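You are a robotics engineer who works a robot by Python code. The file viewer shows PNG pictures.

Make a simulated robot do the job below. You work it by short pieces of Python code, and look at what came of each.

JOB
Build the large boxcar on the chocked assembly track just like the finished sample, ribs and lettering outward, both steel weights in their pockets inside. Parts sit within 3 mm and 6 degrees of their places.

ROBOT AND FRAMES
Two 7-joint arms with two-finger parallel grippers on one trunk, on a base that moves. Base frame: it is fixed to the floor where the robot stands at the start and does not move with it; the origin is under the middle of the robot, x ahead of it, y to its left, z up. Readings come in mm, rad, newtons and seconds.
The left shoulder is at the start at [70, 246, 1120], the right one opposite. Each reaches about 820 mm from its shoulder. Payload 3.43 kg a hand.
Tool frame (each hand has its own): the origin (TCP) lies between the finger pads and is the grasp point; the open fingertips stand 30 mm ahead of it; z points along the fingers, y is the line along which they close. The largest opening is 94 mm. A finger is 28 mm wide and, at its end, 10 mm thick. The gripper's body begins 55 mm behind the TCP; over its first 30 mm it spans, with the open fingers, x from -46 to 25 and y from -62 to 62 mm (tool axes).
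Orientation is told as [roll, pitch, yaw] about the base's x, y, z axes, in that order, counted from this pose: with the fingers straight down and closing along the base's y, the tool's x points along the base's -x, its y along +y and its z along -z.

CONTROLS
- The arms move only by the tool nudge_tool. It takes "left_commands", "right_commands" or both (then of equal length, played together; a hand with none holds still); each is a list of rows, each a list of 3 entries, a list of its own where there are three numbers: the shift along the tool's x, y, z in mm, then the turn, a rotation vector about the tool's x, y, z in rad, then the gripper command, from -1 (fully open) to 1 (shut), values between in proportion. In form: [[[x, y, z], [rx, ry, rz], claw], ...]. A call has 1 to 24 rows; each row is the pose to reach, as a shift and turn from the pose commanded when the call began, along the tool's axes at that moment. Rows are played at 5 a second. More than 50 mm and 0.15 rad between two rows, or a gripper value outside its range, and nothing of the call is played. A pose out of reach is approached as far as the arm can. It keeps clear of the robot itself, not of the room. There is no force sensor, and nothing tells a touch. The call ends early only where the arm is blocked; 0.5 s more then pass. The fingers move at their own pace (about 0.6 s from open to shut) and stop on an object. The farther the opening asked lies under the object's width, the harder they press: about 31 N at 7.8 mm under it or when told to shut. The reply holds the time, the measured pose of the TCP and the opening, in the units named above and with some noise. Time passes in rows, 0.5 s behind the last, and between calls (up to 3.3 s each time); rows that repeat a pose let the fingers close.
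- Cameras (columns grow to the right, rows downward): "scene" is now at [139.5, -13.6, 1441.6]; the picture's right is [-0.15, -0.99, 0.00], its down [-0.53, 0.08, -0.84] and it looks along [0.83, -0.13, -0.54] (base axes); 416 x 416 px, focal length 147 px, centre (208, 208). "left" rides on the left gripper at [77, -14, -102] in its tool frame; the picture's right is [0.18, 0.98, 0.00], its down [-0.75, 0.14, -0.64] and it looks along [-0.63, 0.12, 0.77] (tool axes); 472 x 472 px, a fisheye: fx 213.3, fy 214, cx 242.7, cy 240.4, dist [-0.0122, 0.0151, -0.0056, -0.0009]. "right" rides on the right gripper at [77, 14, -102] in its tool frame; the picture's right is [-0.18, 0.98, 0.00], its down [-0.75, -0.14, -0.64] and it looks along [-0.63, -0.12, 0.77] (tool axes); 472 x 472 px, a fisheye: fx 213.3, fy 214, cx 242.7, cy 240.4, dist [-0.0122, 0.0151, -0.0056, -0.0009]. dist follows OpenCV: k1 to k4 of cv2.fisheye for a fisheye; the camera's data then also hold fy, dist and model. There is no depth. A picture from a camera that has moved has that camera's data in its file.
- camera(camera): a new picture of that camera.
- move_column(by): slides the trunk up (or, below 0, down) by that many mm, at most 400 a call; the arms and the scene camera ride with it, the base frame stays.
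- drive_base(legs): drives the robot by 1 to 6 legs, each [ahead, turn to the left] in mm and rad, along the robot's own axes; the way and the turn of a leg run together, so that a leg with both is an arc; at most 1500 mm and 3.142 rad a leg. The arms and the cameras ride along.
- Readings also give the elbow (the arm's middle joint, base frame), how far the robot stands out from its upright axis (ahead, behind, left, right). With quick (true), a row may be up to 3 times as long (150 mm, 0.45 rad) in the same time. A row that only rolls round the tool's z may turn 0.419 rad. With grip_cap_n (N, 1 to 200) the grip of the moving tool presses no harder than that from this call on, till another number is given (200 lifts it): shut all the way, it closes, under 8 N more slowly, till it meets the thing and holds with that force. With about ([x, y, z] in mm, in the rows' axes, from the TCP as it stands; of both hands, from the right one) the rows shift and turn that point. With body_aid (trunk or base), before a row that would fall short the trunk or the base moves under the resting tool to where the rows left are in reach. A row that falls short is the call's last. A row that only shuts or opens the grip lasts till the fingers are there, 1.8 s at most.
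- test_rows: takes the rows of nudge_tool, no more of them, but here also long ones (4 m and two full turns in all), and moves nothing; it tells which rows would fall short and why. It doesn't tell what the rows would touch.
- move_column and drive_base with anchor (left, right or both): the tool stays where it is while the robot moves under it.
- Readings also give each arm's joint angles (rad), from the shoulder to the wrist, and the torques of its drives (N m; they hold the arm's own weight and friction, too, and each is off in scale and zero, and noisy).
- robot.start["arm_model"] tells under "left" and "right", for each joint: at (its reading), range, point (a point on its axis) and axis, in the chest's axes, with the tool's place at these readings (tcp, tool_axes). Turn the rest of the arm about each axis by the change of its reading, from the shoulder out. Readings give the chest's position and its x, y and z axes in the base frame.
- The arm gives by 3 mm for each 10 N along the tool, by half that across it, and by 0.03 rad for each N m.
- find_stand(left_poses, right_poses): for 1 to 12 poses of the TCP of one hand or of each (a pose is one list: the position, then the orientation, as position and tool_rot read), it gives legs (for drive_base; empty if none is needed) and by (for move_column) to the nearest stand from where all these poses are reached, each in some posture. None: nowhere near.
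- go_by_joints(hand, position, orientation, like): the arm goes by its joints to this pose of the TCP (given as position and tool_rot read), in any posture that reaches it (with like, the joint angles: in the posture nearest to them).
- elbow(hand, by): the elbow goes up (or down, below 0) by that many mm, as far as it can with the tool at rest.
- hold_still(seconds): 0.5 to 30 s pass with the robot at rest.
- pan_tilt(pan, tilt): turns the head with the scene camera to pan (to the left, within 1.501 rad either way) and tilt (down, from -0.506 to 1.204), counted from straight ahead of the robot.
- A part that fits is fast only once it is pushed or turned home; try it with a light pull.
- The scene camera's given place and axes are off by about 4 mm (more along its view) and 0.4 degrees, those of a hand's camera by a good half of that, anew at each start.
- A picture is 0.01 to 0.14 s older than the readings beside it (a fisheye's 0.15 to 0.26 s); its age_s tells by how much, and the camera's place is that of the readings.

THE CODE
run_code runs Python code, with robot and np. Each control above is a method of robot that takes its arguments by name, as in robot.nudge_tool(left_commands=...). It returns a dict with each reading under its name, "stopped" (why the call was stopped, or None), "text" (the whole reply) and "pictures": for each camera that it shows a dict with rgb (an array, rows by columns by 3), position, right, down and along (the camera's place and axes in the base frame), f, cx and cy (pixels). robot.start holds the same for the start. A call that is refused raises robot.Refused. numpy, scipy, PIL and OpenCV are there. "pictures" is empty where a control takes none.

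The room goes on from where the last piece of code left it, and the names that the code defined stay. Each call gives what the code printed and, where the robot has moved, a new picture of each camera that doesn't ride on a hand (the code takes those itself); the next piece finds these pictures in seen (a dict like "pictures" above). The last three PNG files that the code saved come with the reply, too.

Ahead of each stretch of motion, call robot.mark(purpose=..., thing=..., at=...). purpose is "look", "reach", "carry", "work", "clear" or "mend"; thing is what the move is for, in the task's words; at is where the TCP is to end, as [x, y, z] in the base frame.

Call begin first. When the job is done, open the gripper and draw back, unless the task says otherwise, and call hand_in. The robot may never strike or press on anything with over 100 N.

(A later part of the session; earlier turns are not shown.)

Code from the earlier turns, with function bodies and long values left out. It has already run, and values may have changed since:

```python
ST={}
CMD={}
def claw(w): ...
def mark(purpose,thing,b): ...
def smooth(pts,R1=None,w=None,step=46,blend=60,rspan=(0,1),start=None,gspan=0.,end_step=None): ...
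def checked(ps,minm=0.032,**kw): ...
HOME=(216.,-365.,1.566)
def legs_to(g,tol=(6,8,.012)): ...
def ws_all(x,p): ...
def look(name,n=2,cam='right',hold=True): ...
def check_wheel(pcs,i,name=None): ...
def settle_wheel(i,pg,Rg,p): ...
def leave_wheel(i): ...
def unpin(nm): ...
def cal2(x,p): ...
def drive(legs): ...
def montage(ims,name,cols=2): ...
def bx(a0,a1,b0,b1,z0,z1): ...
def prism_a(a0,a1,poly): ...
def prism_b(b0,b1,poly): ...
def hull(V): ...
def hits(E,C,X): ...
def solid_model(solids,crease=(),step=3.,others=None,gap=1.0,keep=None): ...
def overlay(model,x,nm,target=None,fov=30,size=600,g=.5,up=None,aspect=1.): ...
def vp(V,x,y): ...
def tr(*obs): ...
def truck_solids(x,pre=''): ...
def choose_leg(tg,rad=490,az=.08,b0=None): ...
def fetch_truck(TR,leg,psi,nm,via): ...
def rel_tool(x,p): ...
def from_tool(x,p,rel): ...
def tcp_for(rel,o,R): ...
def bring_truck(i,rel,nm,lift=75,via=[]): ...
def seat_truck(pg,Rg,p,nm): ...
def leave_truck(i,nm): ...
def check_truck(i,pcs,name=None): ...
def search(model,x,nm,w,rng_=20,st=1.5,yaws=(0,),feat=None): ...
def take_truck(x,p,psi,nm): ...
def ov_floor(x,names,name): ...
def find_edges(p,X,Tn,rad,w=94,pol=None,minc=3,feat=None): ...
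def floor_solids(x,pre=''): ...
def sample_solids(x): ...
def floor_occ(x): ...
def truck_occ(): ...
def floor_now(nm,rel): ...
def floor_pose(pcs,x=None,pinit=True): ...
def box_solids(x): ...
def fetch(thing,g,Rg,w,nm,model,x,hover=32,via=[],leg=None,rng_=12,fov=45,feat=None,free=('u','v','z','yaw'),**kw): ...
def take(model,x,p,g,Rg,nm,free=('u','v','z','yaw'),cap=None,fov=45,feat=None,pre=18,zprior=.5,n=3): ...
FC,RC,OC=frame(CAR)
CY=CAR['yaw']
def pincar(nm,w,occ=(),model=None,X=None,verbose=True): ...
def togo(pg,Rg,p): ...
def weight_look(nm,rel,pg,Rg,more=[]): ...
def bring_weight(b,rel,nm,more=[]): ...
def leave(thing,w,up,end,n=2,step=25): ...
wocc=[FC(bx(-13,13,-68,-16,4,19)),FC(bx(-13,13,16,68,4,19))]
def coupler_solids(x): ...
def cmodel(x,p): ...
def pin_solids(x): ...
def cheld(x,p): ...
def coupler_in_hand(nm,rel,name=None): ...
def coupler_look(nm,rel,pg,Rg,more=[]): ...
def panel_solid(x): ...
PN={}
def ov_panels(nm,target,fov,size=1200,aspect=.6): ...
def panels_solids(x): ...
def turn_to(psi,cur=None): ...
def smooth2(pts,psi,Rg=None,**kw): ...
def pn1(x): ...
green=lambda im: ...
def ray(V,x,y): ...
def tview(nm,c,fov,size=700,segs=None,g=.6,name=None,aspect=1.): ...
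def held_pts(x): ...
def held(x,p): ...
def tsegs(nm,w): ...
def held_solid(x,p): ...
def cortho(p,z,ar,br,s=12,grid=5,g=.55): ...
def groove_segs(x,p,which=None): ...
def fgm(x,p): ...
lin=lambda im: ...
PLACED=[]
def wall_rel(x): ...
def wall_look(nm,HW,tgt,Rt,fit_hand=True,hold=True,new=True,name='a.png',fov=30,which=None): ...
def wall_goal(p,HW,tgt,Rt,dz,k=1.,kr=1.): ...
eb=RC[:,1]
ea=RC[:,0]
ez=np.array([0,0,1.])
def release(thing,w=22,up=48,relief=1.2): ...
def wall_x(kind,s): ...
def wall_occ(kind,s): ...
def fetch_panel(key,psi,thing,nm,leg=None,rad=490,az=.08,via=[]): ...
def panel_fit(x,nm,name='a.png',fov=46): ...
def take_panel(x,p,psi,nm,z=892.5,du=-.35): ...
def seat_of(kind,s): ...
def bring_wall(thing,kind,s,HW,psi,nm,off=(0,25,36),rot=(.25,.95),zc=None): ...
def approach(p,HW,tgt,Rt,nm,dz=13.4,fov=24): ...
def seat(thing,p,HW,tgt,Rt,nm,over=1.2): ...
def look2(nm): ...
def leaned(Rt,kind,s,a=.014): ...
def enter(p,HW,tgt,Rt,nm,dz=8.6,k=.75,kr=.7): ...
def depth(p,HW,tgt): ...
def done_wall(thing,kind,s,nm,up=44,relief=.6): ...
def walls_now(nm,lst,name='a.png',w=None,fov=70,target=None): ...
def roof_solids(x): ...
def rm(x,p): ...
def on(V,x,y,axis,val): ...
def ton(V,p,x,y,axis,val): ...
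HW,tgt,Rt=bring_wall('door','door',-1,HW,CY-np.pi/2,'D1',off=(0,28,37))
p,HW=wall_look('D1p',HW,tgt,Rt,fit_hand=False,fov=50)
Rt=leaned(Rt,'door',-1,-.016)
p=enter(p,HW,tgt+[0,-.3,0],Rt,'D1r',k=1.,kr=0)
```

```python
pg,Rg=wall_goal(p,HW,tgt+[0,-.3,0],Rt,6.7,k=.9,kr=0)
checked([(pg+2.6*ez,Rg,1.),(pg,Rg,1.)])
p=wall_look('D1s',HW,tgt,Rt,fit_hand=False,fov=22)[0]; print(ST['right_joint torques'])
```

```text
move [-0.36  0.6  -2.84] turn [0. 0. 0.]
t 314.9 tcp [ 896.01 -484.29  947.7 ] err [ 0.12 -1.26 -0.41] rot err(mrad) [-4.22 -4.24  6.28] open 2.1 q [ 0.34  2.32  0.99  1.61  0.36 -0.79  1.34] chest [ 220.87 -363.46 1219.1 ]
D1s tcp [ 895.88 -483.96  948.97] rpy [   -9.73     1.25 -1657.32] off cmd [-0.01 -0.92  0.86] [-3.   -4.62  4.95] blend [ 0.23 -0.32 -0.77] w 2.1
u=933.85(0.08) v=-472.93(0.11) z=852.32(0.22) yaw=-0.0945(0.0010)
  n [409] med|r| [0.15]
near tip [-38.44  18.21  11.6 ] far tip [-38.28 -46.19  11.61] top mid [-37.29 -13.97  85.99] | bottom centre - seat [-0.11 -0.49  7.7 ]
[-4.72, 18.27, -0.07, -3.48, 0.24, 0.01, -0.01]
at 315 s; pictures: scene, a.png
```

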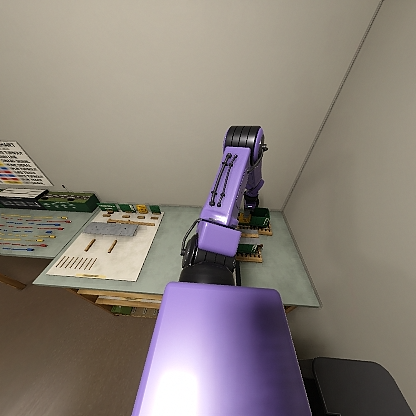

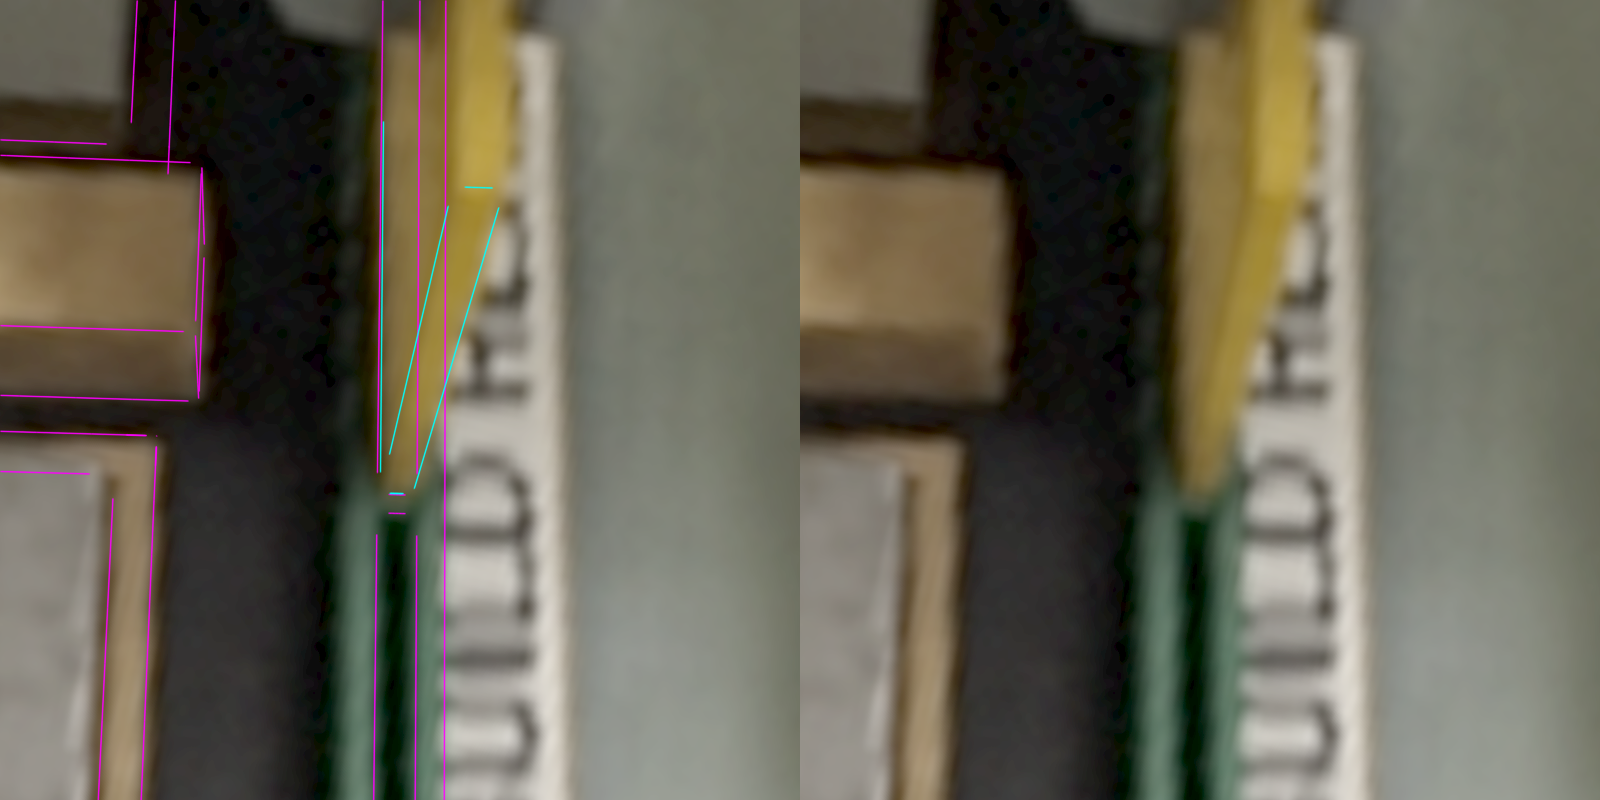

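```python
pg=CMD['p']-.35*eb-3.5*ez; Rg=CMD['R']
checked([(pg+2.2*ez,Rg,1.),(pg,Rg,1.)])
p=wall_look('D1t',HW,tgt,Rt,fit_hand=False,fov=22)[0]; print(ST['right_joint torques'])
if depth(p,HW,tgt)<4.9:
    p=seat('door',p,HW,tgt+[.25,-.5,0],Rt,'D1u')
```

```text
t 316.2 tcp [ 895.46 -485.2   943.  ] err [-0.41 -1.82 -1.61] rot err(mrad) [-4.22 -4.24  6.28] open 2.1 q [ 0.35  2.31  0.98  1.61  0.36 -0.78  1.33] chest [ 221.06 -363.43 1219.1 ]
D1t tcp [ 895.61 -484.68  943.81] rpy [  -10.55     0.39 -1658.38] off cmd [-0.25 -1.29 -0.8 ] [-3.79 -3.72  3.89] blend [-0.07 -0.4  -0.21] w 2.1
u=933.68(0.08) v=-473.62(0.10) z=851.87(0.21) yaw=-0.0946(0.0010)
  n [400] med|r| [0.13]
near tip [-38.57  18.1    6.86] far tip [-38.47 -46.3    6.92] top mid [-37.39 -14.02  81.28] | bottom centre - seat [-0.27 -0.6   2.99]
[-4.34, 19.71, -0.7, -3.39, 0.12, -0.02, -0.03]
move [ 0.31  0.06 -4.19] turn [0. 0. 0.]
t 317.6 tcp [ 895.75 -485.15  939.1 ] err [-0.43 -1.79 -1.32] rot err(mrad) [-5.23 -4.14  3.28] open 2.1 q [ 0.35  2.3   0.98  1.6   0.36 -0.77  1.33] chest [ 221.05 -363.33 1219.1 ]
D1u tcp [ 895.69 -485.26  939.57] rpy [  -11.17     1.52 -1658.51] off cmd [-0.49 -1.9  -0.84] [-2.61 -3.2   3.77] blend [0.06 0.11 0.03] w 2.1
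u=933.73(0.09) v=-474.08(0.10) z=851.62(0.20) yaw=-0.0936(0.0011)
  n [386] med|r| [0.15]
near tip [-38.56  18.12   2.91] far tip [-38.54 -46.28   2.9 ] top mid [-37.37 -14.09  77.29] | bottom centre - seat [-0.55 -0.08 -1.  ]
[-4.69, 19.69, -0.57, -3.53, 0.11, 0.01, 0.0]
at 318 s; pictures: scene, a.png
```

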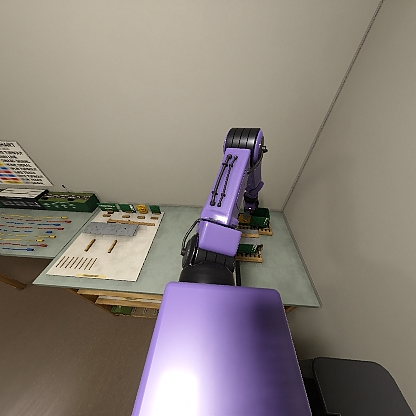

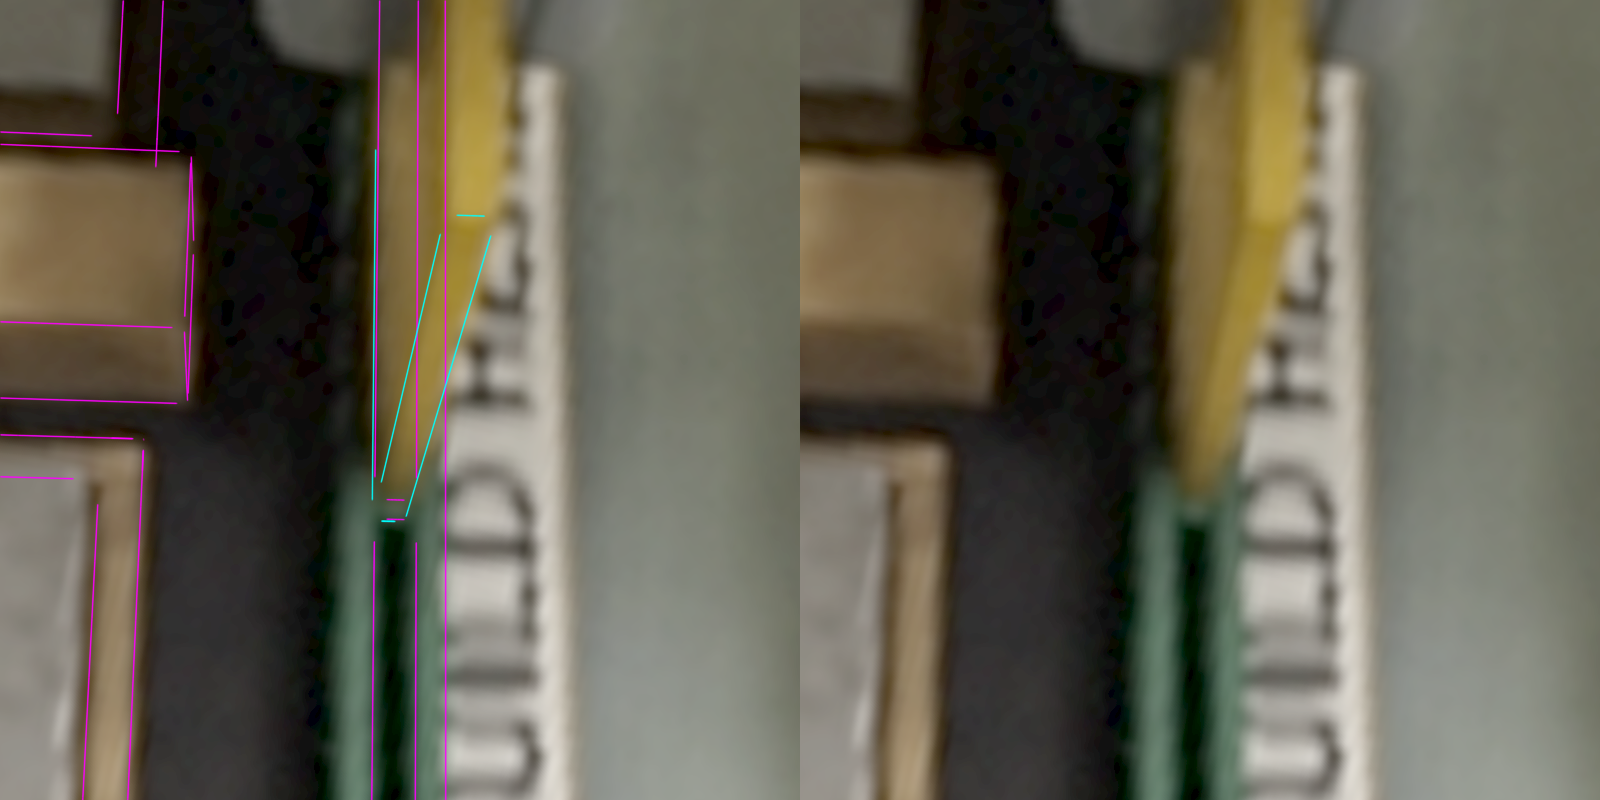

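```python
pg=CMD['p']-1.5*ez+.35*ea
checked([(pg,CMD['R'],1.)])
p=wall_look('D1v',HW,tgt,Rt,fit_hand=False,fov=22)[0]; print(ST['right_joint torques'])
montage([tview(n,[30,0,45],22,650) for n in('D1c','D1q','D1v')],'b.png',cols=3)
```

```text
t 318.7 tcp [ 895.87 -485.23  938.9 ] err [-0.66 -1.84 -0.02] rot err(mrad) [-5.23 -4.14  3.28] open 2.1 q [ 0.36  2.29  0.98  1.59  0.37 -0.78  1.33] chest [ 220.72 -363.18 1218.9 ]
D1v tcp [ 895.89 -485.31  939.45] rpy [  -12.51     2.46 -1658.78] off cmd [-0.64 -1.92  0.53] [-1.55 -1.95  3.5 ] blend [0.08 0.09 0.05] w 2.1
u=933.71(0.09) v=-474.02(0.10) z=851.69(0.20) yaw=-0.0938(0.0011)
  n [388] med|r| [0.14]
near tip [-38.45  18.1    2.75] far tip [-38.42 -46.3    2.68] top mid [-37.16 -14.18  77.11] | bottom centre - seat [-0.18 -0.6  -1.18]
[-3.93, 17.74, -0.46, -3.28, 0.16, 0.2, -0.05]
at 319 s; pictures: scene, a.png, b.png
```

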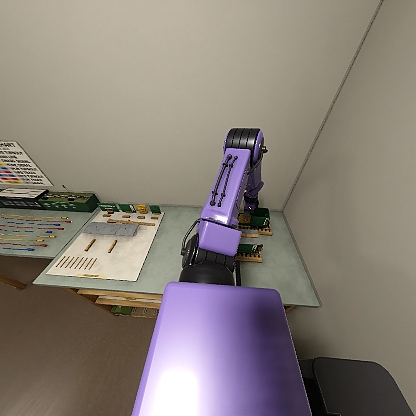

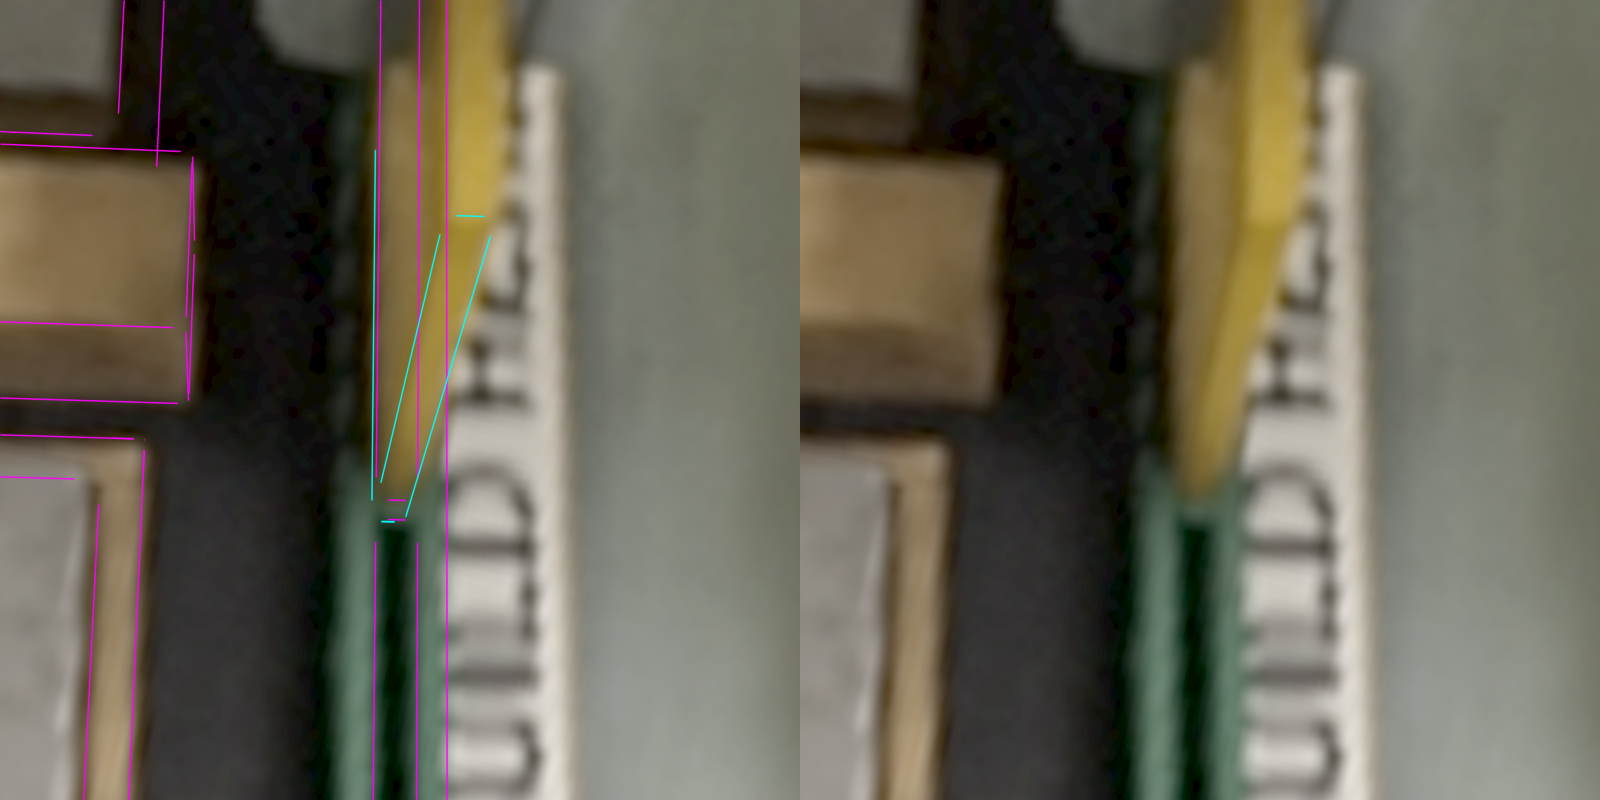

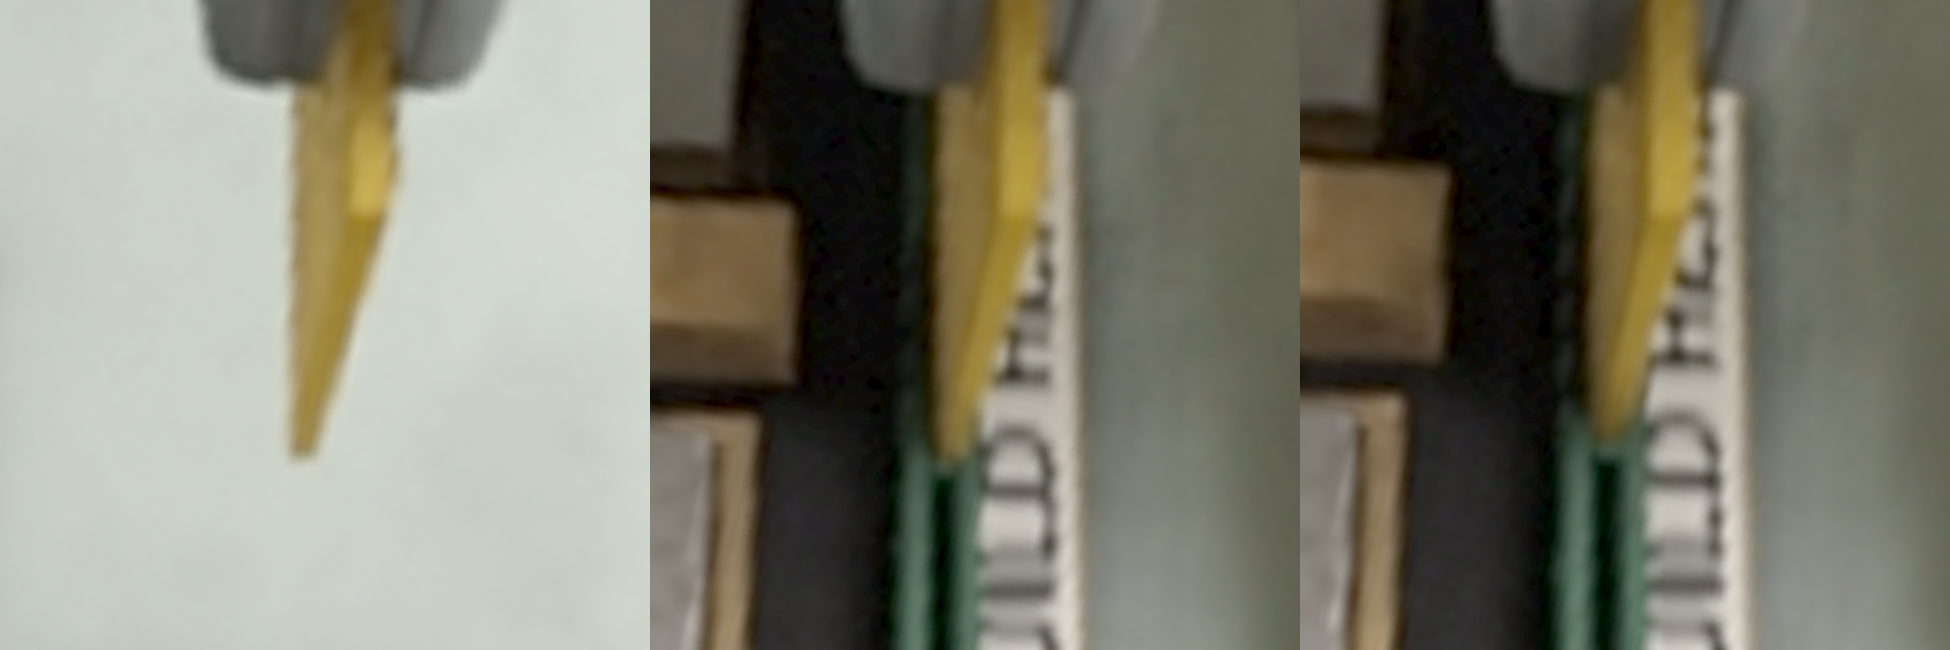

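```python
p0=CMD['p']+.8*ez; Rg=CMD['R']; tc=RC.T@(p['pt']-OC); print('tcp in car',tc)
mark('clear','door',p0+8*ez); st=(p0,Rg,claw(22))
checked([(p0,Rg,1.),st,st])
d=lambda a,b,z:p0+RC@np.array([a-tc[0],b-tc[1],z])
mark('work','ladder panel',d(-27.4,-92,8))
checked(smooth([d(tc[0],-30,8),d(tc[0],-76,8),d(-27.4,-92,8)],step=24,end_step=4,blend=10))
p=look('L1n'); p=pincar('L1n',p['w'],wocc+PLACED+[wall_occ('door',-1)],model=fgm); print(RC.T@(p['pt']-OC),ST['right_joint torques'])
PLACED.append(wall_occ('door',-1))
walls_now('L1n',[('end',-1),('lad',-1),('let',1),('door',-1)],target=FC([-20,-50,50]),fov=80);
```

```text
tcp in car [-36.6  -14.78  87.76]
t 320.1 tcp [ 897.57 -484.53  938.8 ] err [ 1.04 -1.14 -0.92] rot err(mrad) [-3.05 -2.33  3.28] open 21.9 q [ 0.36  2.29  0.98  1.59  0.37 -0.78  1.34] chest [ 220.55 -362.81 1219.9 ]
t 321.7 tcp [ 900.41 -562.19  945.6 ] err [ 1.75 -1.07 -2.12] rot err(mrad) [-3.05 -2.33  3.28] open 21.9 q [ 0.57  2.29  0.72  1.4   0.41 -0.91  1.25] chest [ 220.98 -362.93 1219.9 ]
L1n tcp [ 900.16 -562.4   946.37] rpy [  -11.56     1.74 -1659.48] off cmd [ 1.51 -1.28 -1.35] [-2.36 -2.84  2.79] blend [ 0.38  0.03 -0.17] w 21.9
u=935.13(0.09) v=-473.37(0.12) z=851.70(0.30) yaw=-0.0945(0.0022)
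  n [253] med|r| [0.23]
[-26.42 -91.93  94.67] [-7.36, 16.86, -0.66, -3.71, 0.09, -0.06, 0.02]
end -1 top outward by -1.5 mm
lad -1 top outward by -2.3 mm
let 1 top outward by -2.0 mm
door -1 top outward by 0.4 mm
at 322 s; pictures: scene, a.png
```

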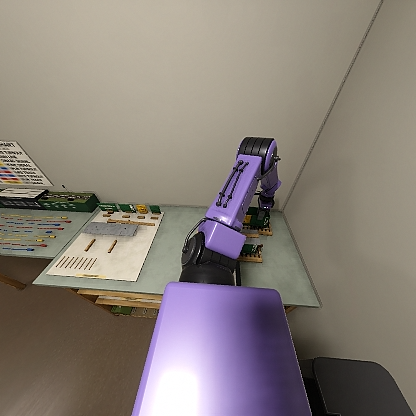

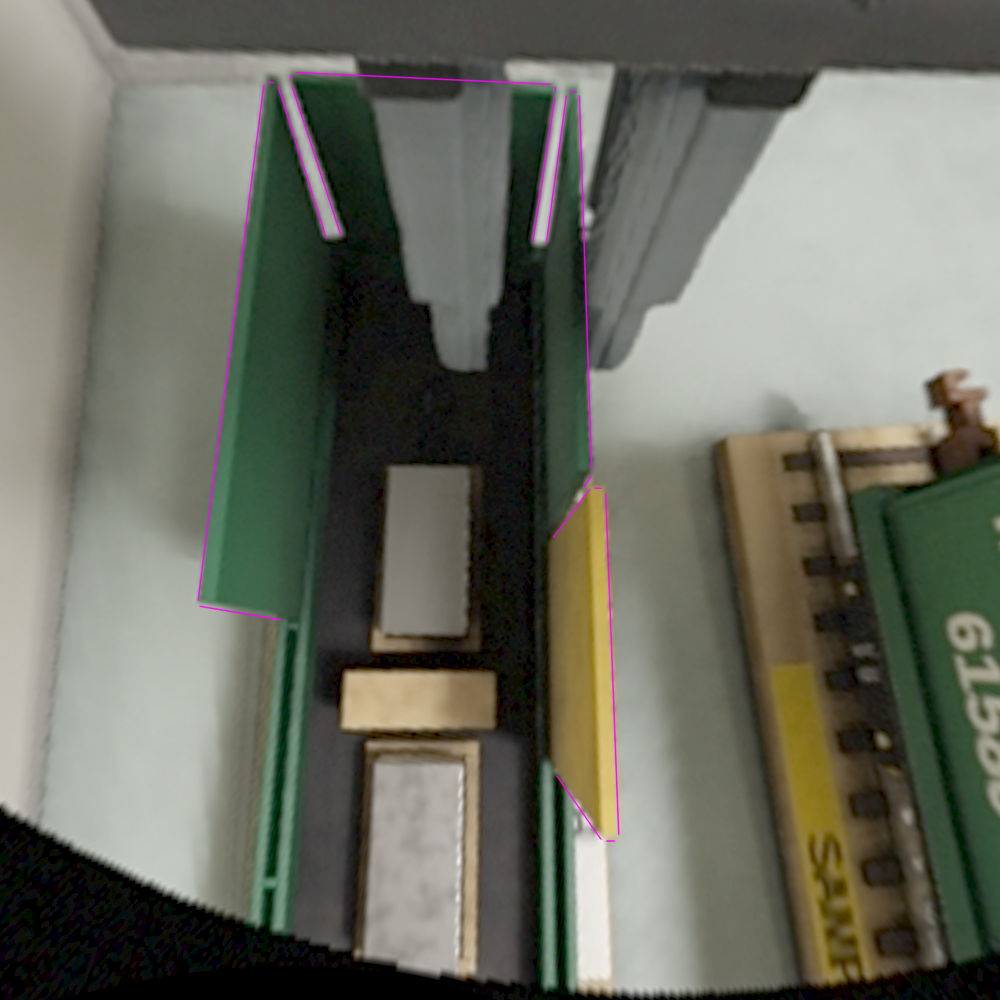

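```python
p0=CMD['p'].copy(); e_=p0+RC@[-3,8,40]; mark('clear','ladder panel',e_)
checked(smooth([p0+RC@[-3.5,0,3],e_],step=16,blend=3))
p=look('L1o'); p=pincar('L1o',p['w'],wocc+PLACED,model=fgm)
walls_now('L1o',[('end',-1),('lad',-1),('let',1),('door',-1)],target=FC([-20,-50,50]),fov=70,name='c.png');
PN['doorb'].update(u=995.8,v=175.2)
x,p=fetch_panel('doorb',np.pi/2,'door','D2a')
x=panel_fit(x,'D2a',fov=40)
```

```text
t 323.4 tcp [ 896.6  -554.32  986.9 ] err [ 0.21 -1.44 -0.82] rot err(mrad) [-5.05 -2.15  3.28] open 21.9 q [ 0.45  2.37  0.81  1.47  0.41 -0.97  1.28] chest [ 220.86 -362.85 1219.9 ]
L1o tcp [ 896.88 -553.8   987.58] rpy [  -12.27     2.78 -1657.83] off cmd [ 0.48 -0.92 -0.13] [-1.26 -2.22  4.45] blend [-0.14 -0.7   0.12] w 21.9
u=933.75(0.09) v=-473.03(0.13) z=851.97(0.36) yaw=-0.0928(0.0016)
  n [358] med|r| [0.25]
end -1 top outward by -1.8 mm
lad -1 top outward by -2.5 mm
let 1 top outward by -2.0 mm
door -1 top outward by 2.7 mm
leg [420.0, 0.025] radius 531 az 0.07
base [219.236, 47.321, 1.588] planned [220.265, 57.234, 1.585] legs [[420.0, 0.025]] tcp [ 901.67 -124.82  987.2 ]
t 333.0 tcp [992.95 177.06 932.2 ] err [-1.35  1.86 -3.8 ] rot err(mrad) [-5.    0.05  3.2 ] open 21.9 q [ 0.79  2.06  1.46  1.27 -0.57 -1.14 -0.7 ] chest [ 221.01   49.36 1219.3 ]
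D2a tcp [992.74 176.77 932.57] rpy [  -1.85    5.04 1562.55] off cmd [-1.56  1.57 -3.43] [-5.06 -1.8   3.76] blend [0.11 0.27 0.23] w 21.9
search [327.64   0.     5.     0.  ]
u=997.57(0.17) v=179.30(0.62) yaw=-0.0058(0.0030) ry=-0.0551(0.0031)
  n [136] med|r| [0.21]
at 333 s; pictures: scene, c.png, a.png
```

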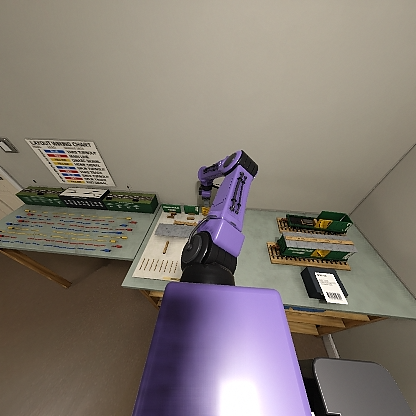

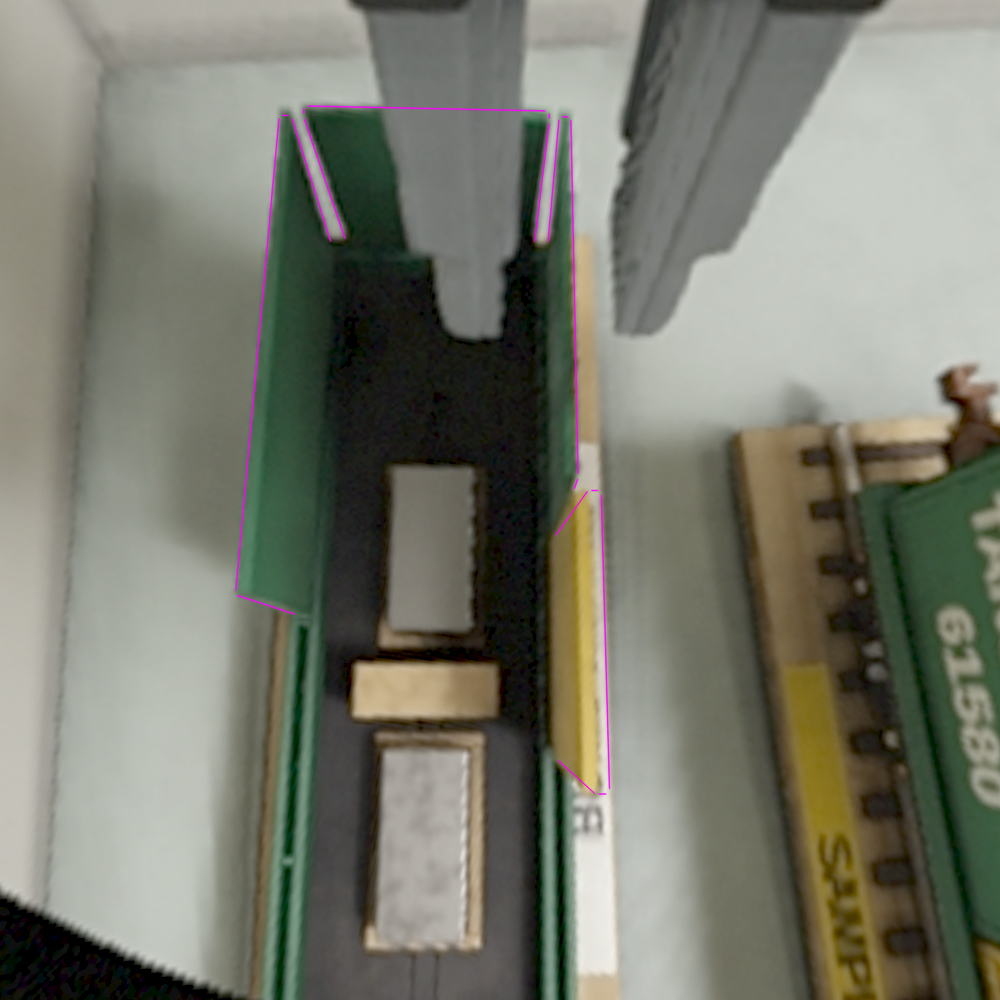

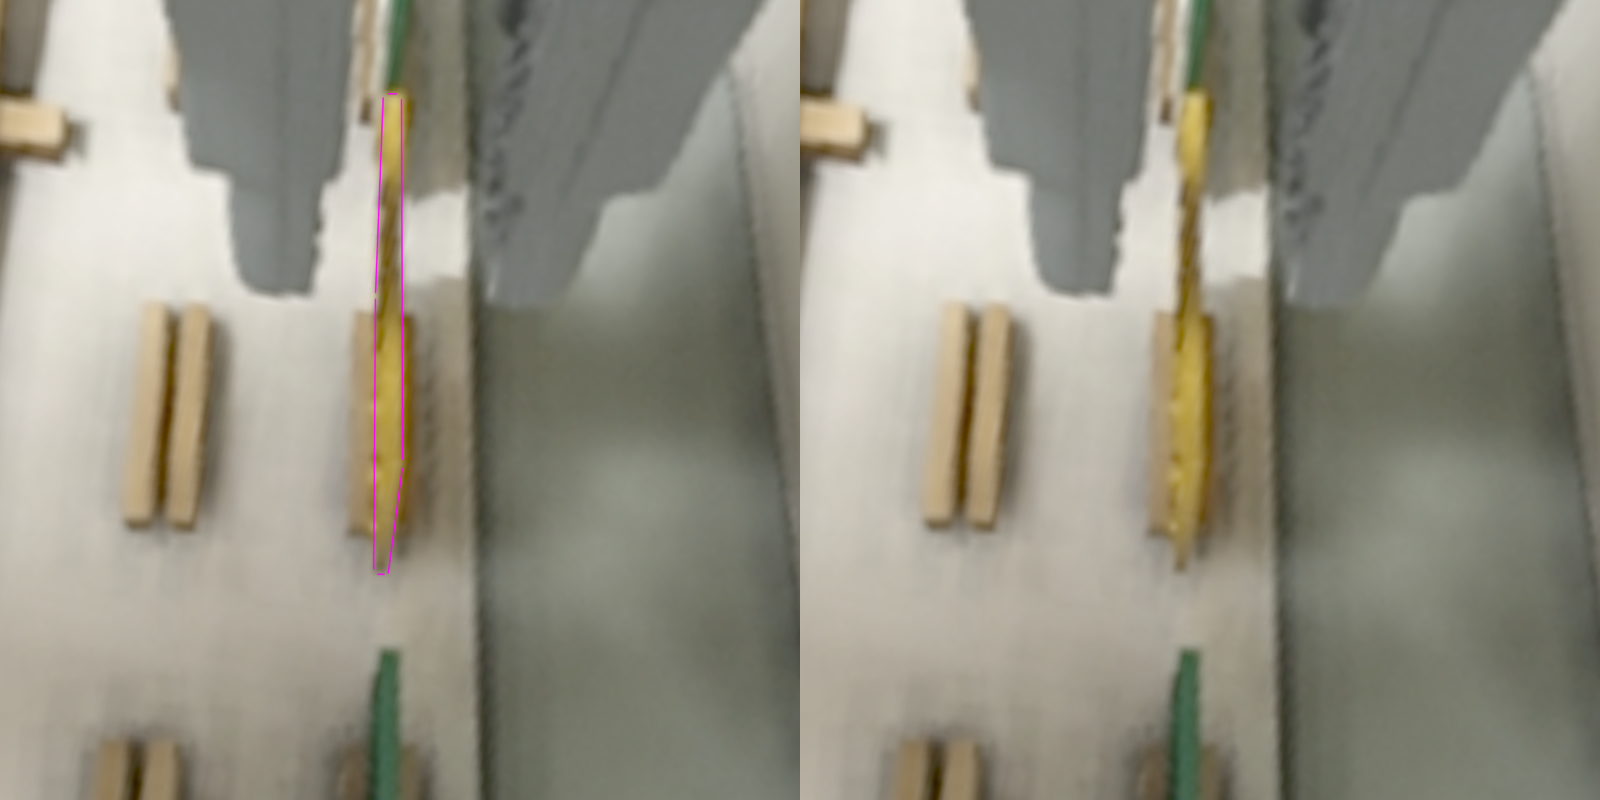

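```python
HW,p=take_panel(x,p,np.pi/2,'D2g',du=0.)
assert 1<p['w']<5
HW.update(y0=-.6,hrx=.003,hyaw=.003)
HW,tgt,Rt=bring_wall('door','door',1,HW,CY-np.pi/2,'D2',off=(0,28,39),rot=(.2,1.))
```

```text
t 335.5 tcp [997.19 178.91 893.5 ] err [-0.37 -0.39  1.  ] rot err(mrad) [-4.99  3.02  2.02] open 1.5 q [ 0.83  1.96  1.36  1.17 -0.55 -1.08 -0.76] chest [ 219.39   48.77 1218.7 ]
D2g tcp [997.72 178.78 894.63] rpy [   5.34    6.18 1567.63] off cmd [ 0.15 -0.52  2.13] [-6.16  5.37  2.64] blend [-0.53  0.13 -0.53] w 1.5
z0 87.82755918619182
{'x0': np.float64(31.136384567284864), 'y0': 0.0, 'z0': np.float64(87.82755918619182), 'hrx': 0.0, 'hry': -0.006181054908237472, 'hyaw': 0.0, 'ha': 1.5, 'h': 74.4, 'hb': 32.199999999999996, 'vis': 37.199999999999996}
carry pose [982.73  -3.55 982.19] -1.6403834046608563
t 341.6 tcp [983.98  -3.85 983.1 ] err [ 1.25 -0.3   0.91] rot err(mrad) [-2.    0.13  5.38] open 1.5 q [ 0.31  2.21  1.14  1.29  0.33 -1.04  1.65] chest [ 219.8    48.74 1218.7 ]
D2c tcp [984.72  -3.53 984.08] rpy [    0.69    -2.29 -1635.04] off cmd [1.99 0.02 1.89] [-2.33 -0.54  5.34] blend [-0.74 -0.31 -0.38] w 1.5
x0=31.00(0.23) y0=-0.6300(0.1148) hrx=0.0040(0.0027) hyaw=0.0041(0.0049)
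  n [153] med|r| [0.19]
at 342 s; pictures: scene, a.png, b.png
```

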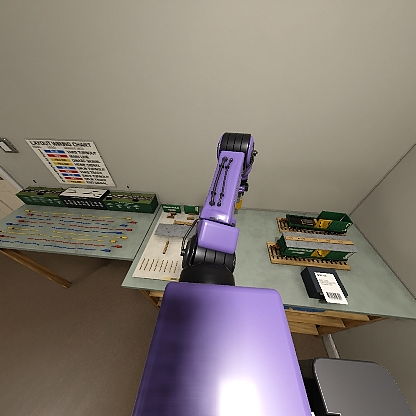

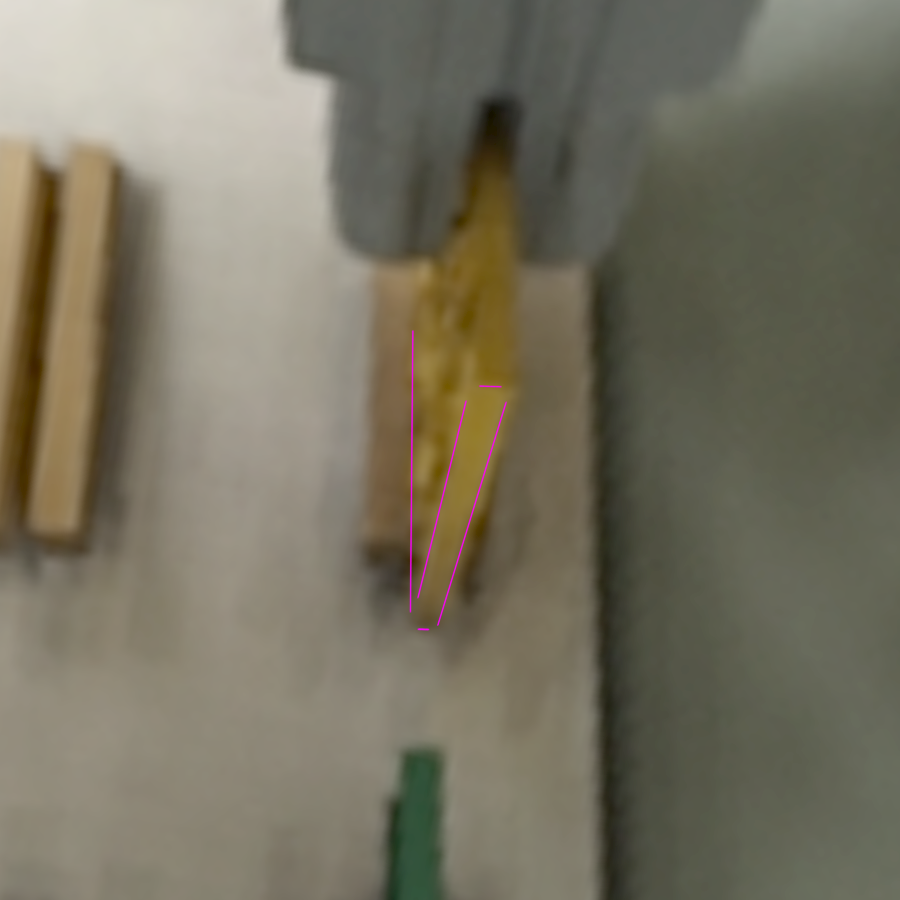

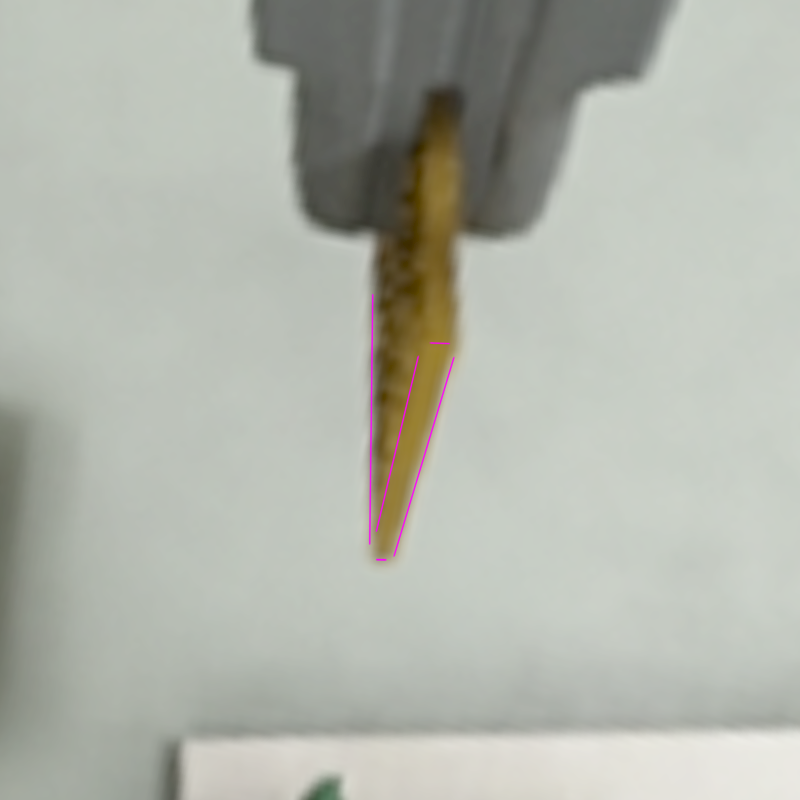

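```python
drive(legs_to(np.array(HOME)))
p,HW=wall_look('D2p',HW,tgt,Rt,fit_hand=False,fov=50)
```

```text
base [221.724, -359.049, 1.559] planned [221.38, -364.964, 1.562] legs [[-413.717, -0.026]] tcp [ 982.97 -434.47  983.7 ]
D2p tcp [ 983.58 -435.11  984.2 ] rpy [    2.12    -1.66 -1661.07] off cmd [ 0.66 -0.87  0.24] [-1.14 -2.05  8.43] blend [-0.54  0.25  0.  ] w 1.5
u=935.38(0.17) v=-472.92(0.09) z=852.51(0.27) yaw=-0.0910(0.0014)
  n [413] med|r| [0.16]
near tip [44.1  72.89 43.81] far tip [43.88  8.49 44.31] top mid [ 44.13  41.27 118.46] | bottom centre - seat [ 5.74 27.19 40.16]
at 345 s; pictures: scene, a.png
```

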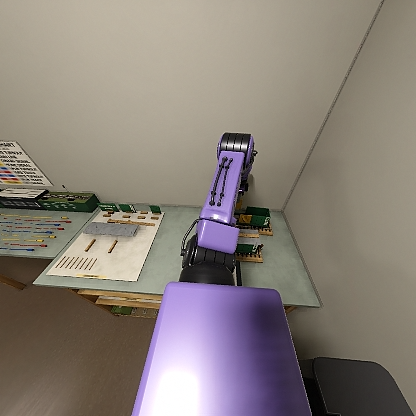

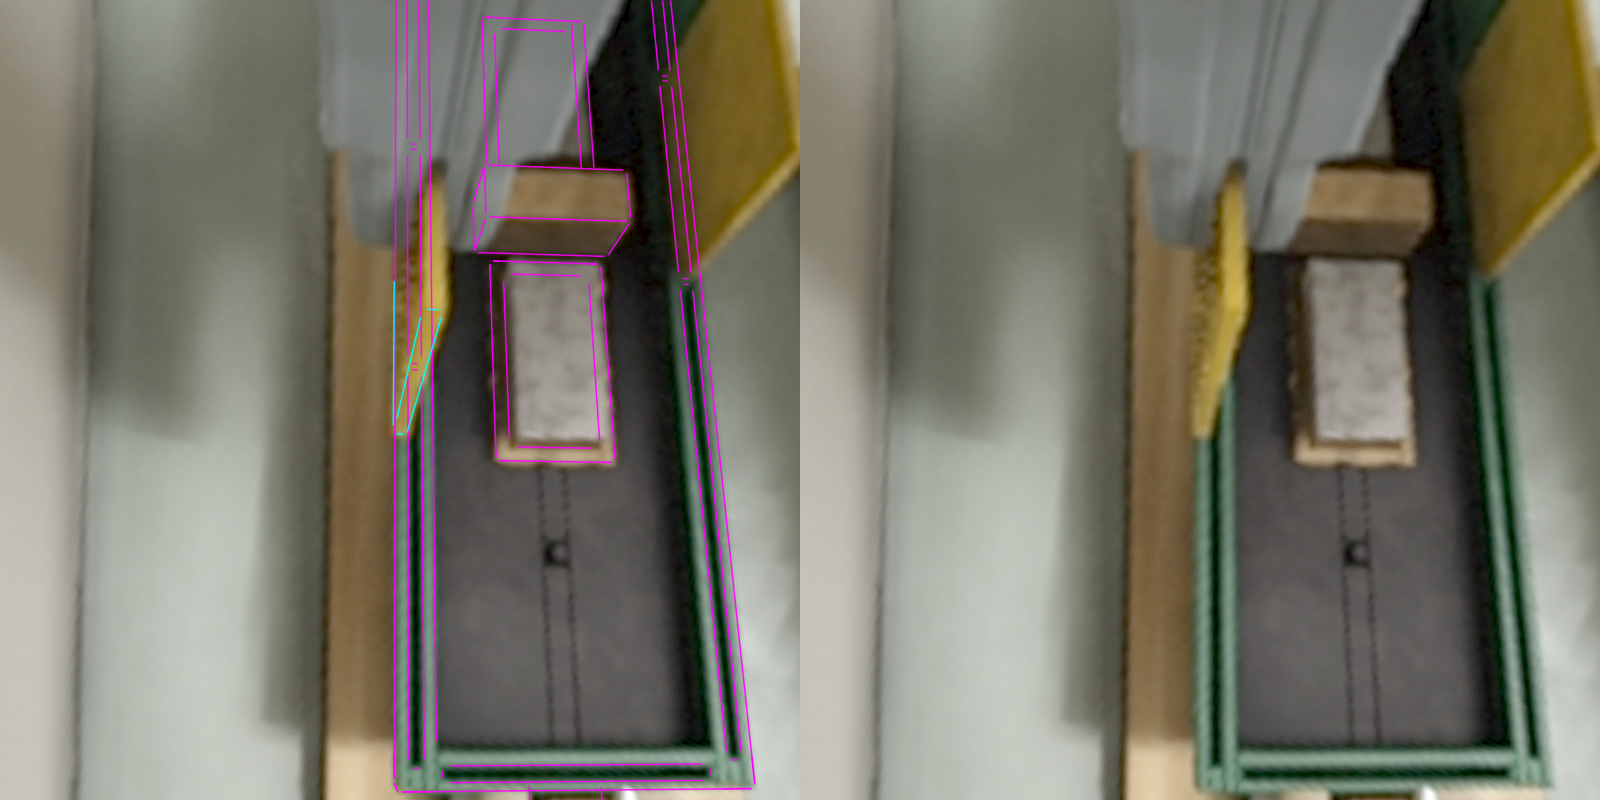

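```python
Rt=leaned(Rt,'door',1,-.012); t2=tgt+[0,-.6,0]
p=approach(p,HW,t2+[0,-.3,0],Rt,'D2q')
```

```text
move [ -6.96 -28.77 -26.75] turn [  7.82 -13.87   3.51]
t 346.6 tcp [ 974.79 -464.52  956.6 ] err [ 1.42 -2.25 -0.6 ] rot err(mrad) [-5.07  1.29  0.95] open 1.5 q [ 0.41  2.19  1.02  1.29  0.34 -0.97  1.55] chest [ 221.12 -360.27 1219.1 ]
D2q tcp [ 974.4  -463.56  957.1 ] rpy [   15.76     2.47 -1662.04] off cmd [ 1.03 -1.3  -0.1 ] [-4.86 -1.51  3.9 ] blend [ 0.04 -0.71 -0.2 ] w 1.5
u=935.13(0.12) v=-473.54(0.07) z=852.15(0.17) yaw=-0.0919(0.0011)
  n [495] med|r| [0.12]
near tip [38.92 44.76 17.2 ] far tip [ 38.69 -19.64  17.43] top mid [37.93 12.83 91.71] | bottom centre - seat [ 0.56 -0.04 13.42]
at 347 s; pictures: scene, a.png
```

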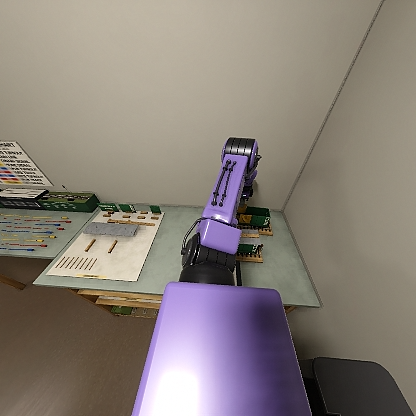

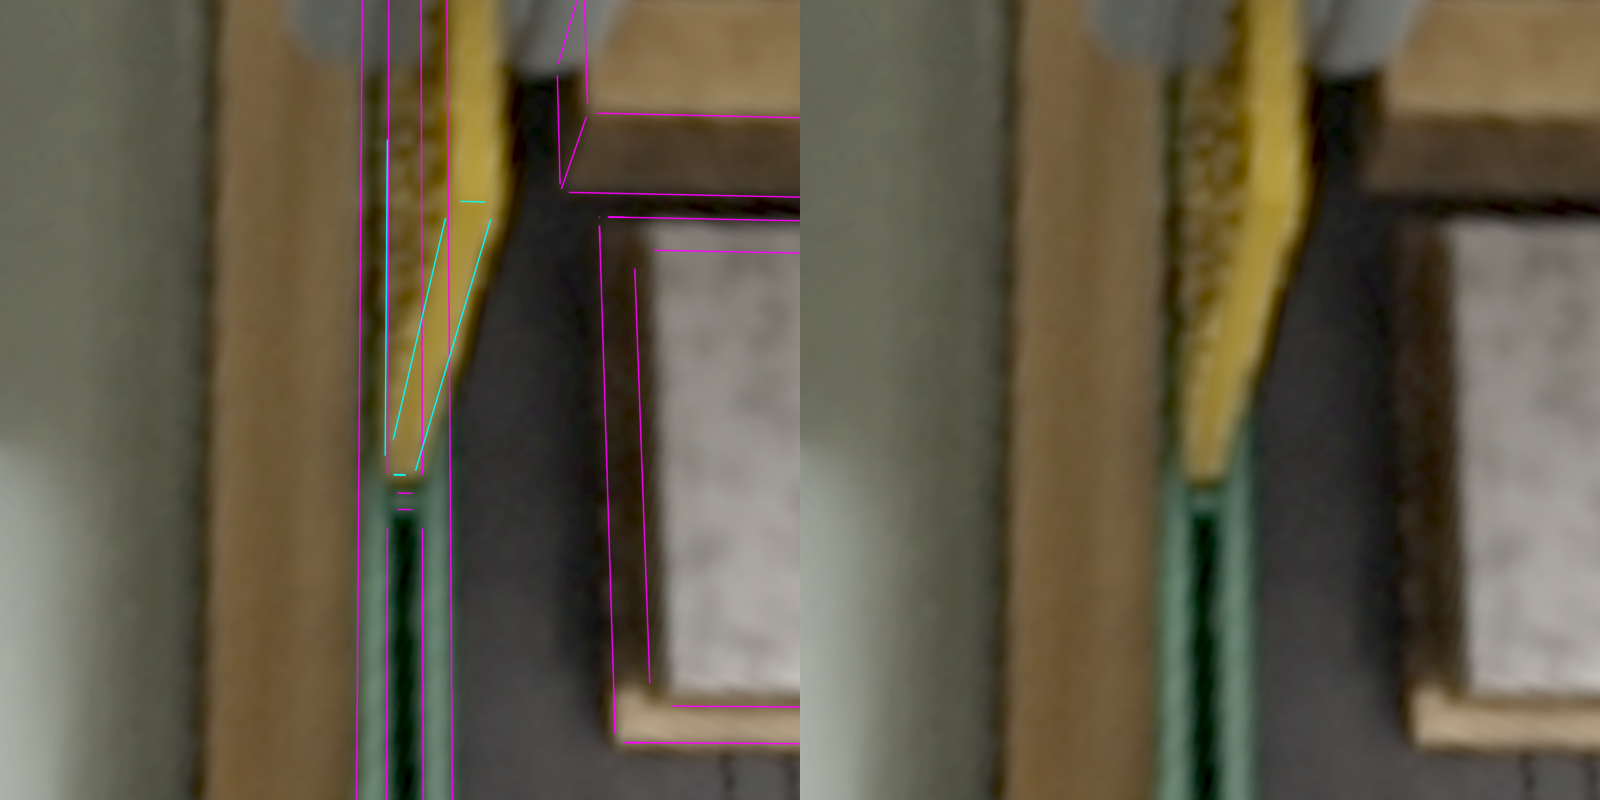

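```python
p=enter(p,HW,t2,Rt,'D2r',dz=7.4,k=.55,kr=0)
```

```text
[-4.57, 21.99, -0.34, -4.18, 0.1, -0.06, 0.04]
move [-0.31  0.19 -6.02] turn [0. 0. 0.]
t 348.3 tcp [ 974.02 -463.63  950.7 ] err [ 0.94 -1.59 -0.49] rot err(mrad) [-8.16  0.58  1.95] open 1.5 q [ 0.42  2.17  1.01  1.28  0.34 -0.96  1.54] chest [ 220.91 -360.21 1219.1 ]
D2r tcp [ 973.42 -464.28  950.63] rpy [   12.       2.31 -1663.4 ] off cmd [ 0.34 -2.23 -0.56] [-4.68  2.26  2.55] blend [0.6  0.64 0.57] w 1.5
u=934.29(0.12) v=-474.19(0.08) z=851.86(0.17) yaw=-0.0926(0.0011)
  n [477] med|r| [0.13]
near tip [38.47 44.69 11.01] far tip [ 38.2  -19.71  11.26] top mid [37.74 12.78 85.53] | bottom centre - seat [ 0.08 -0.41  7.24]
[-4.26, 20.66, -0.38, -4.41, 0.13, 0.04, 0.0]
at 349 s; pictures: scene, a.png
```

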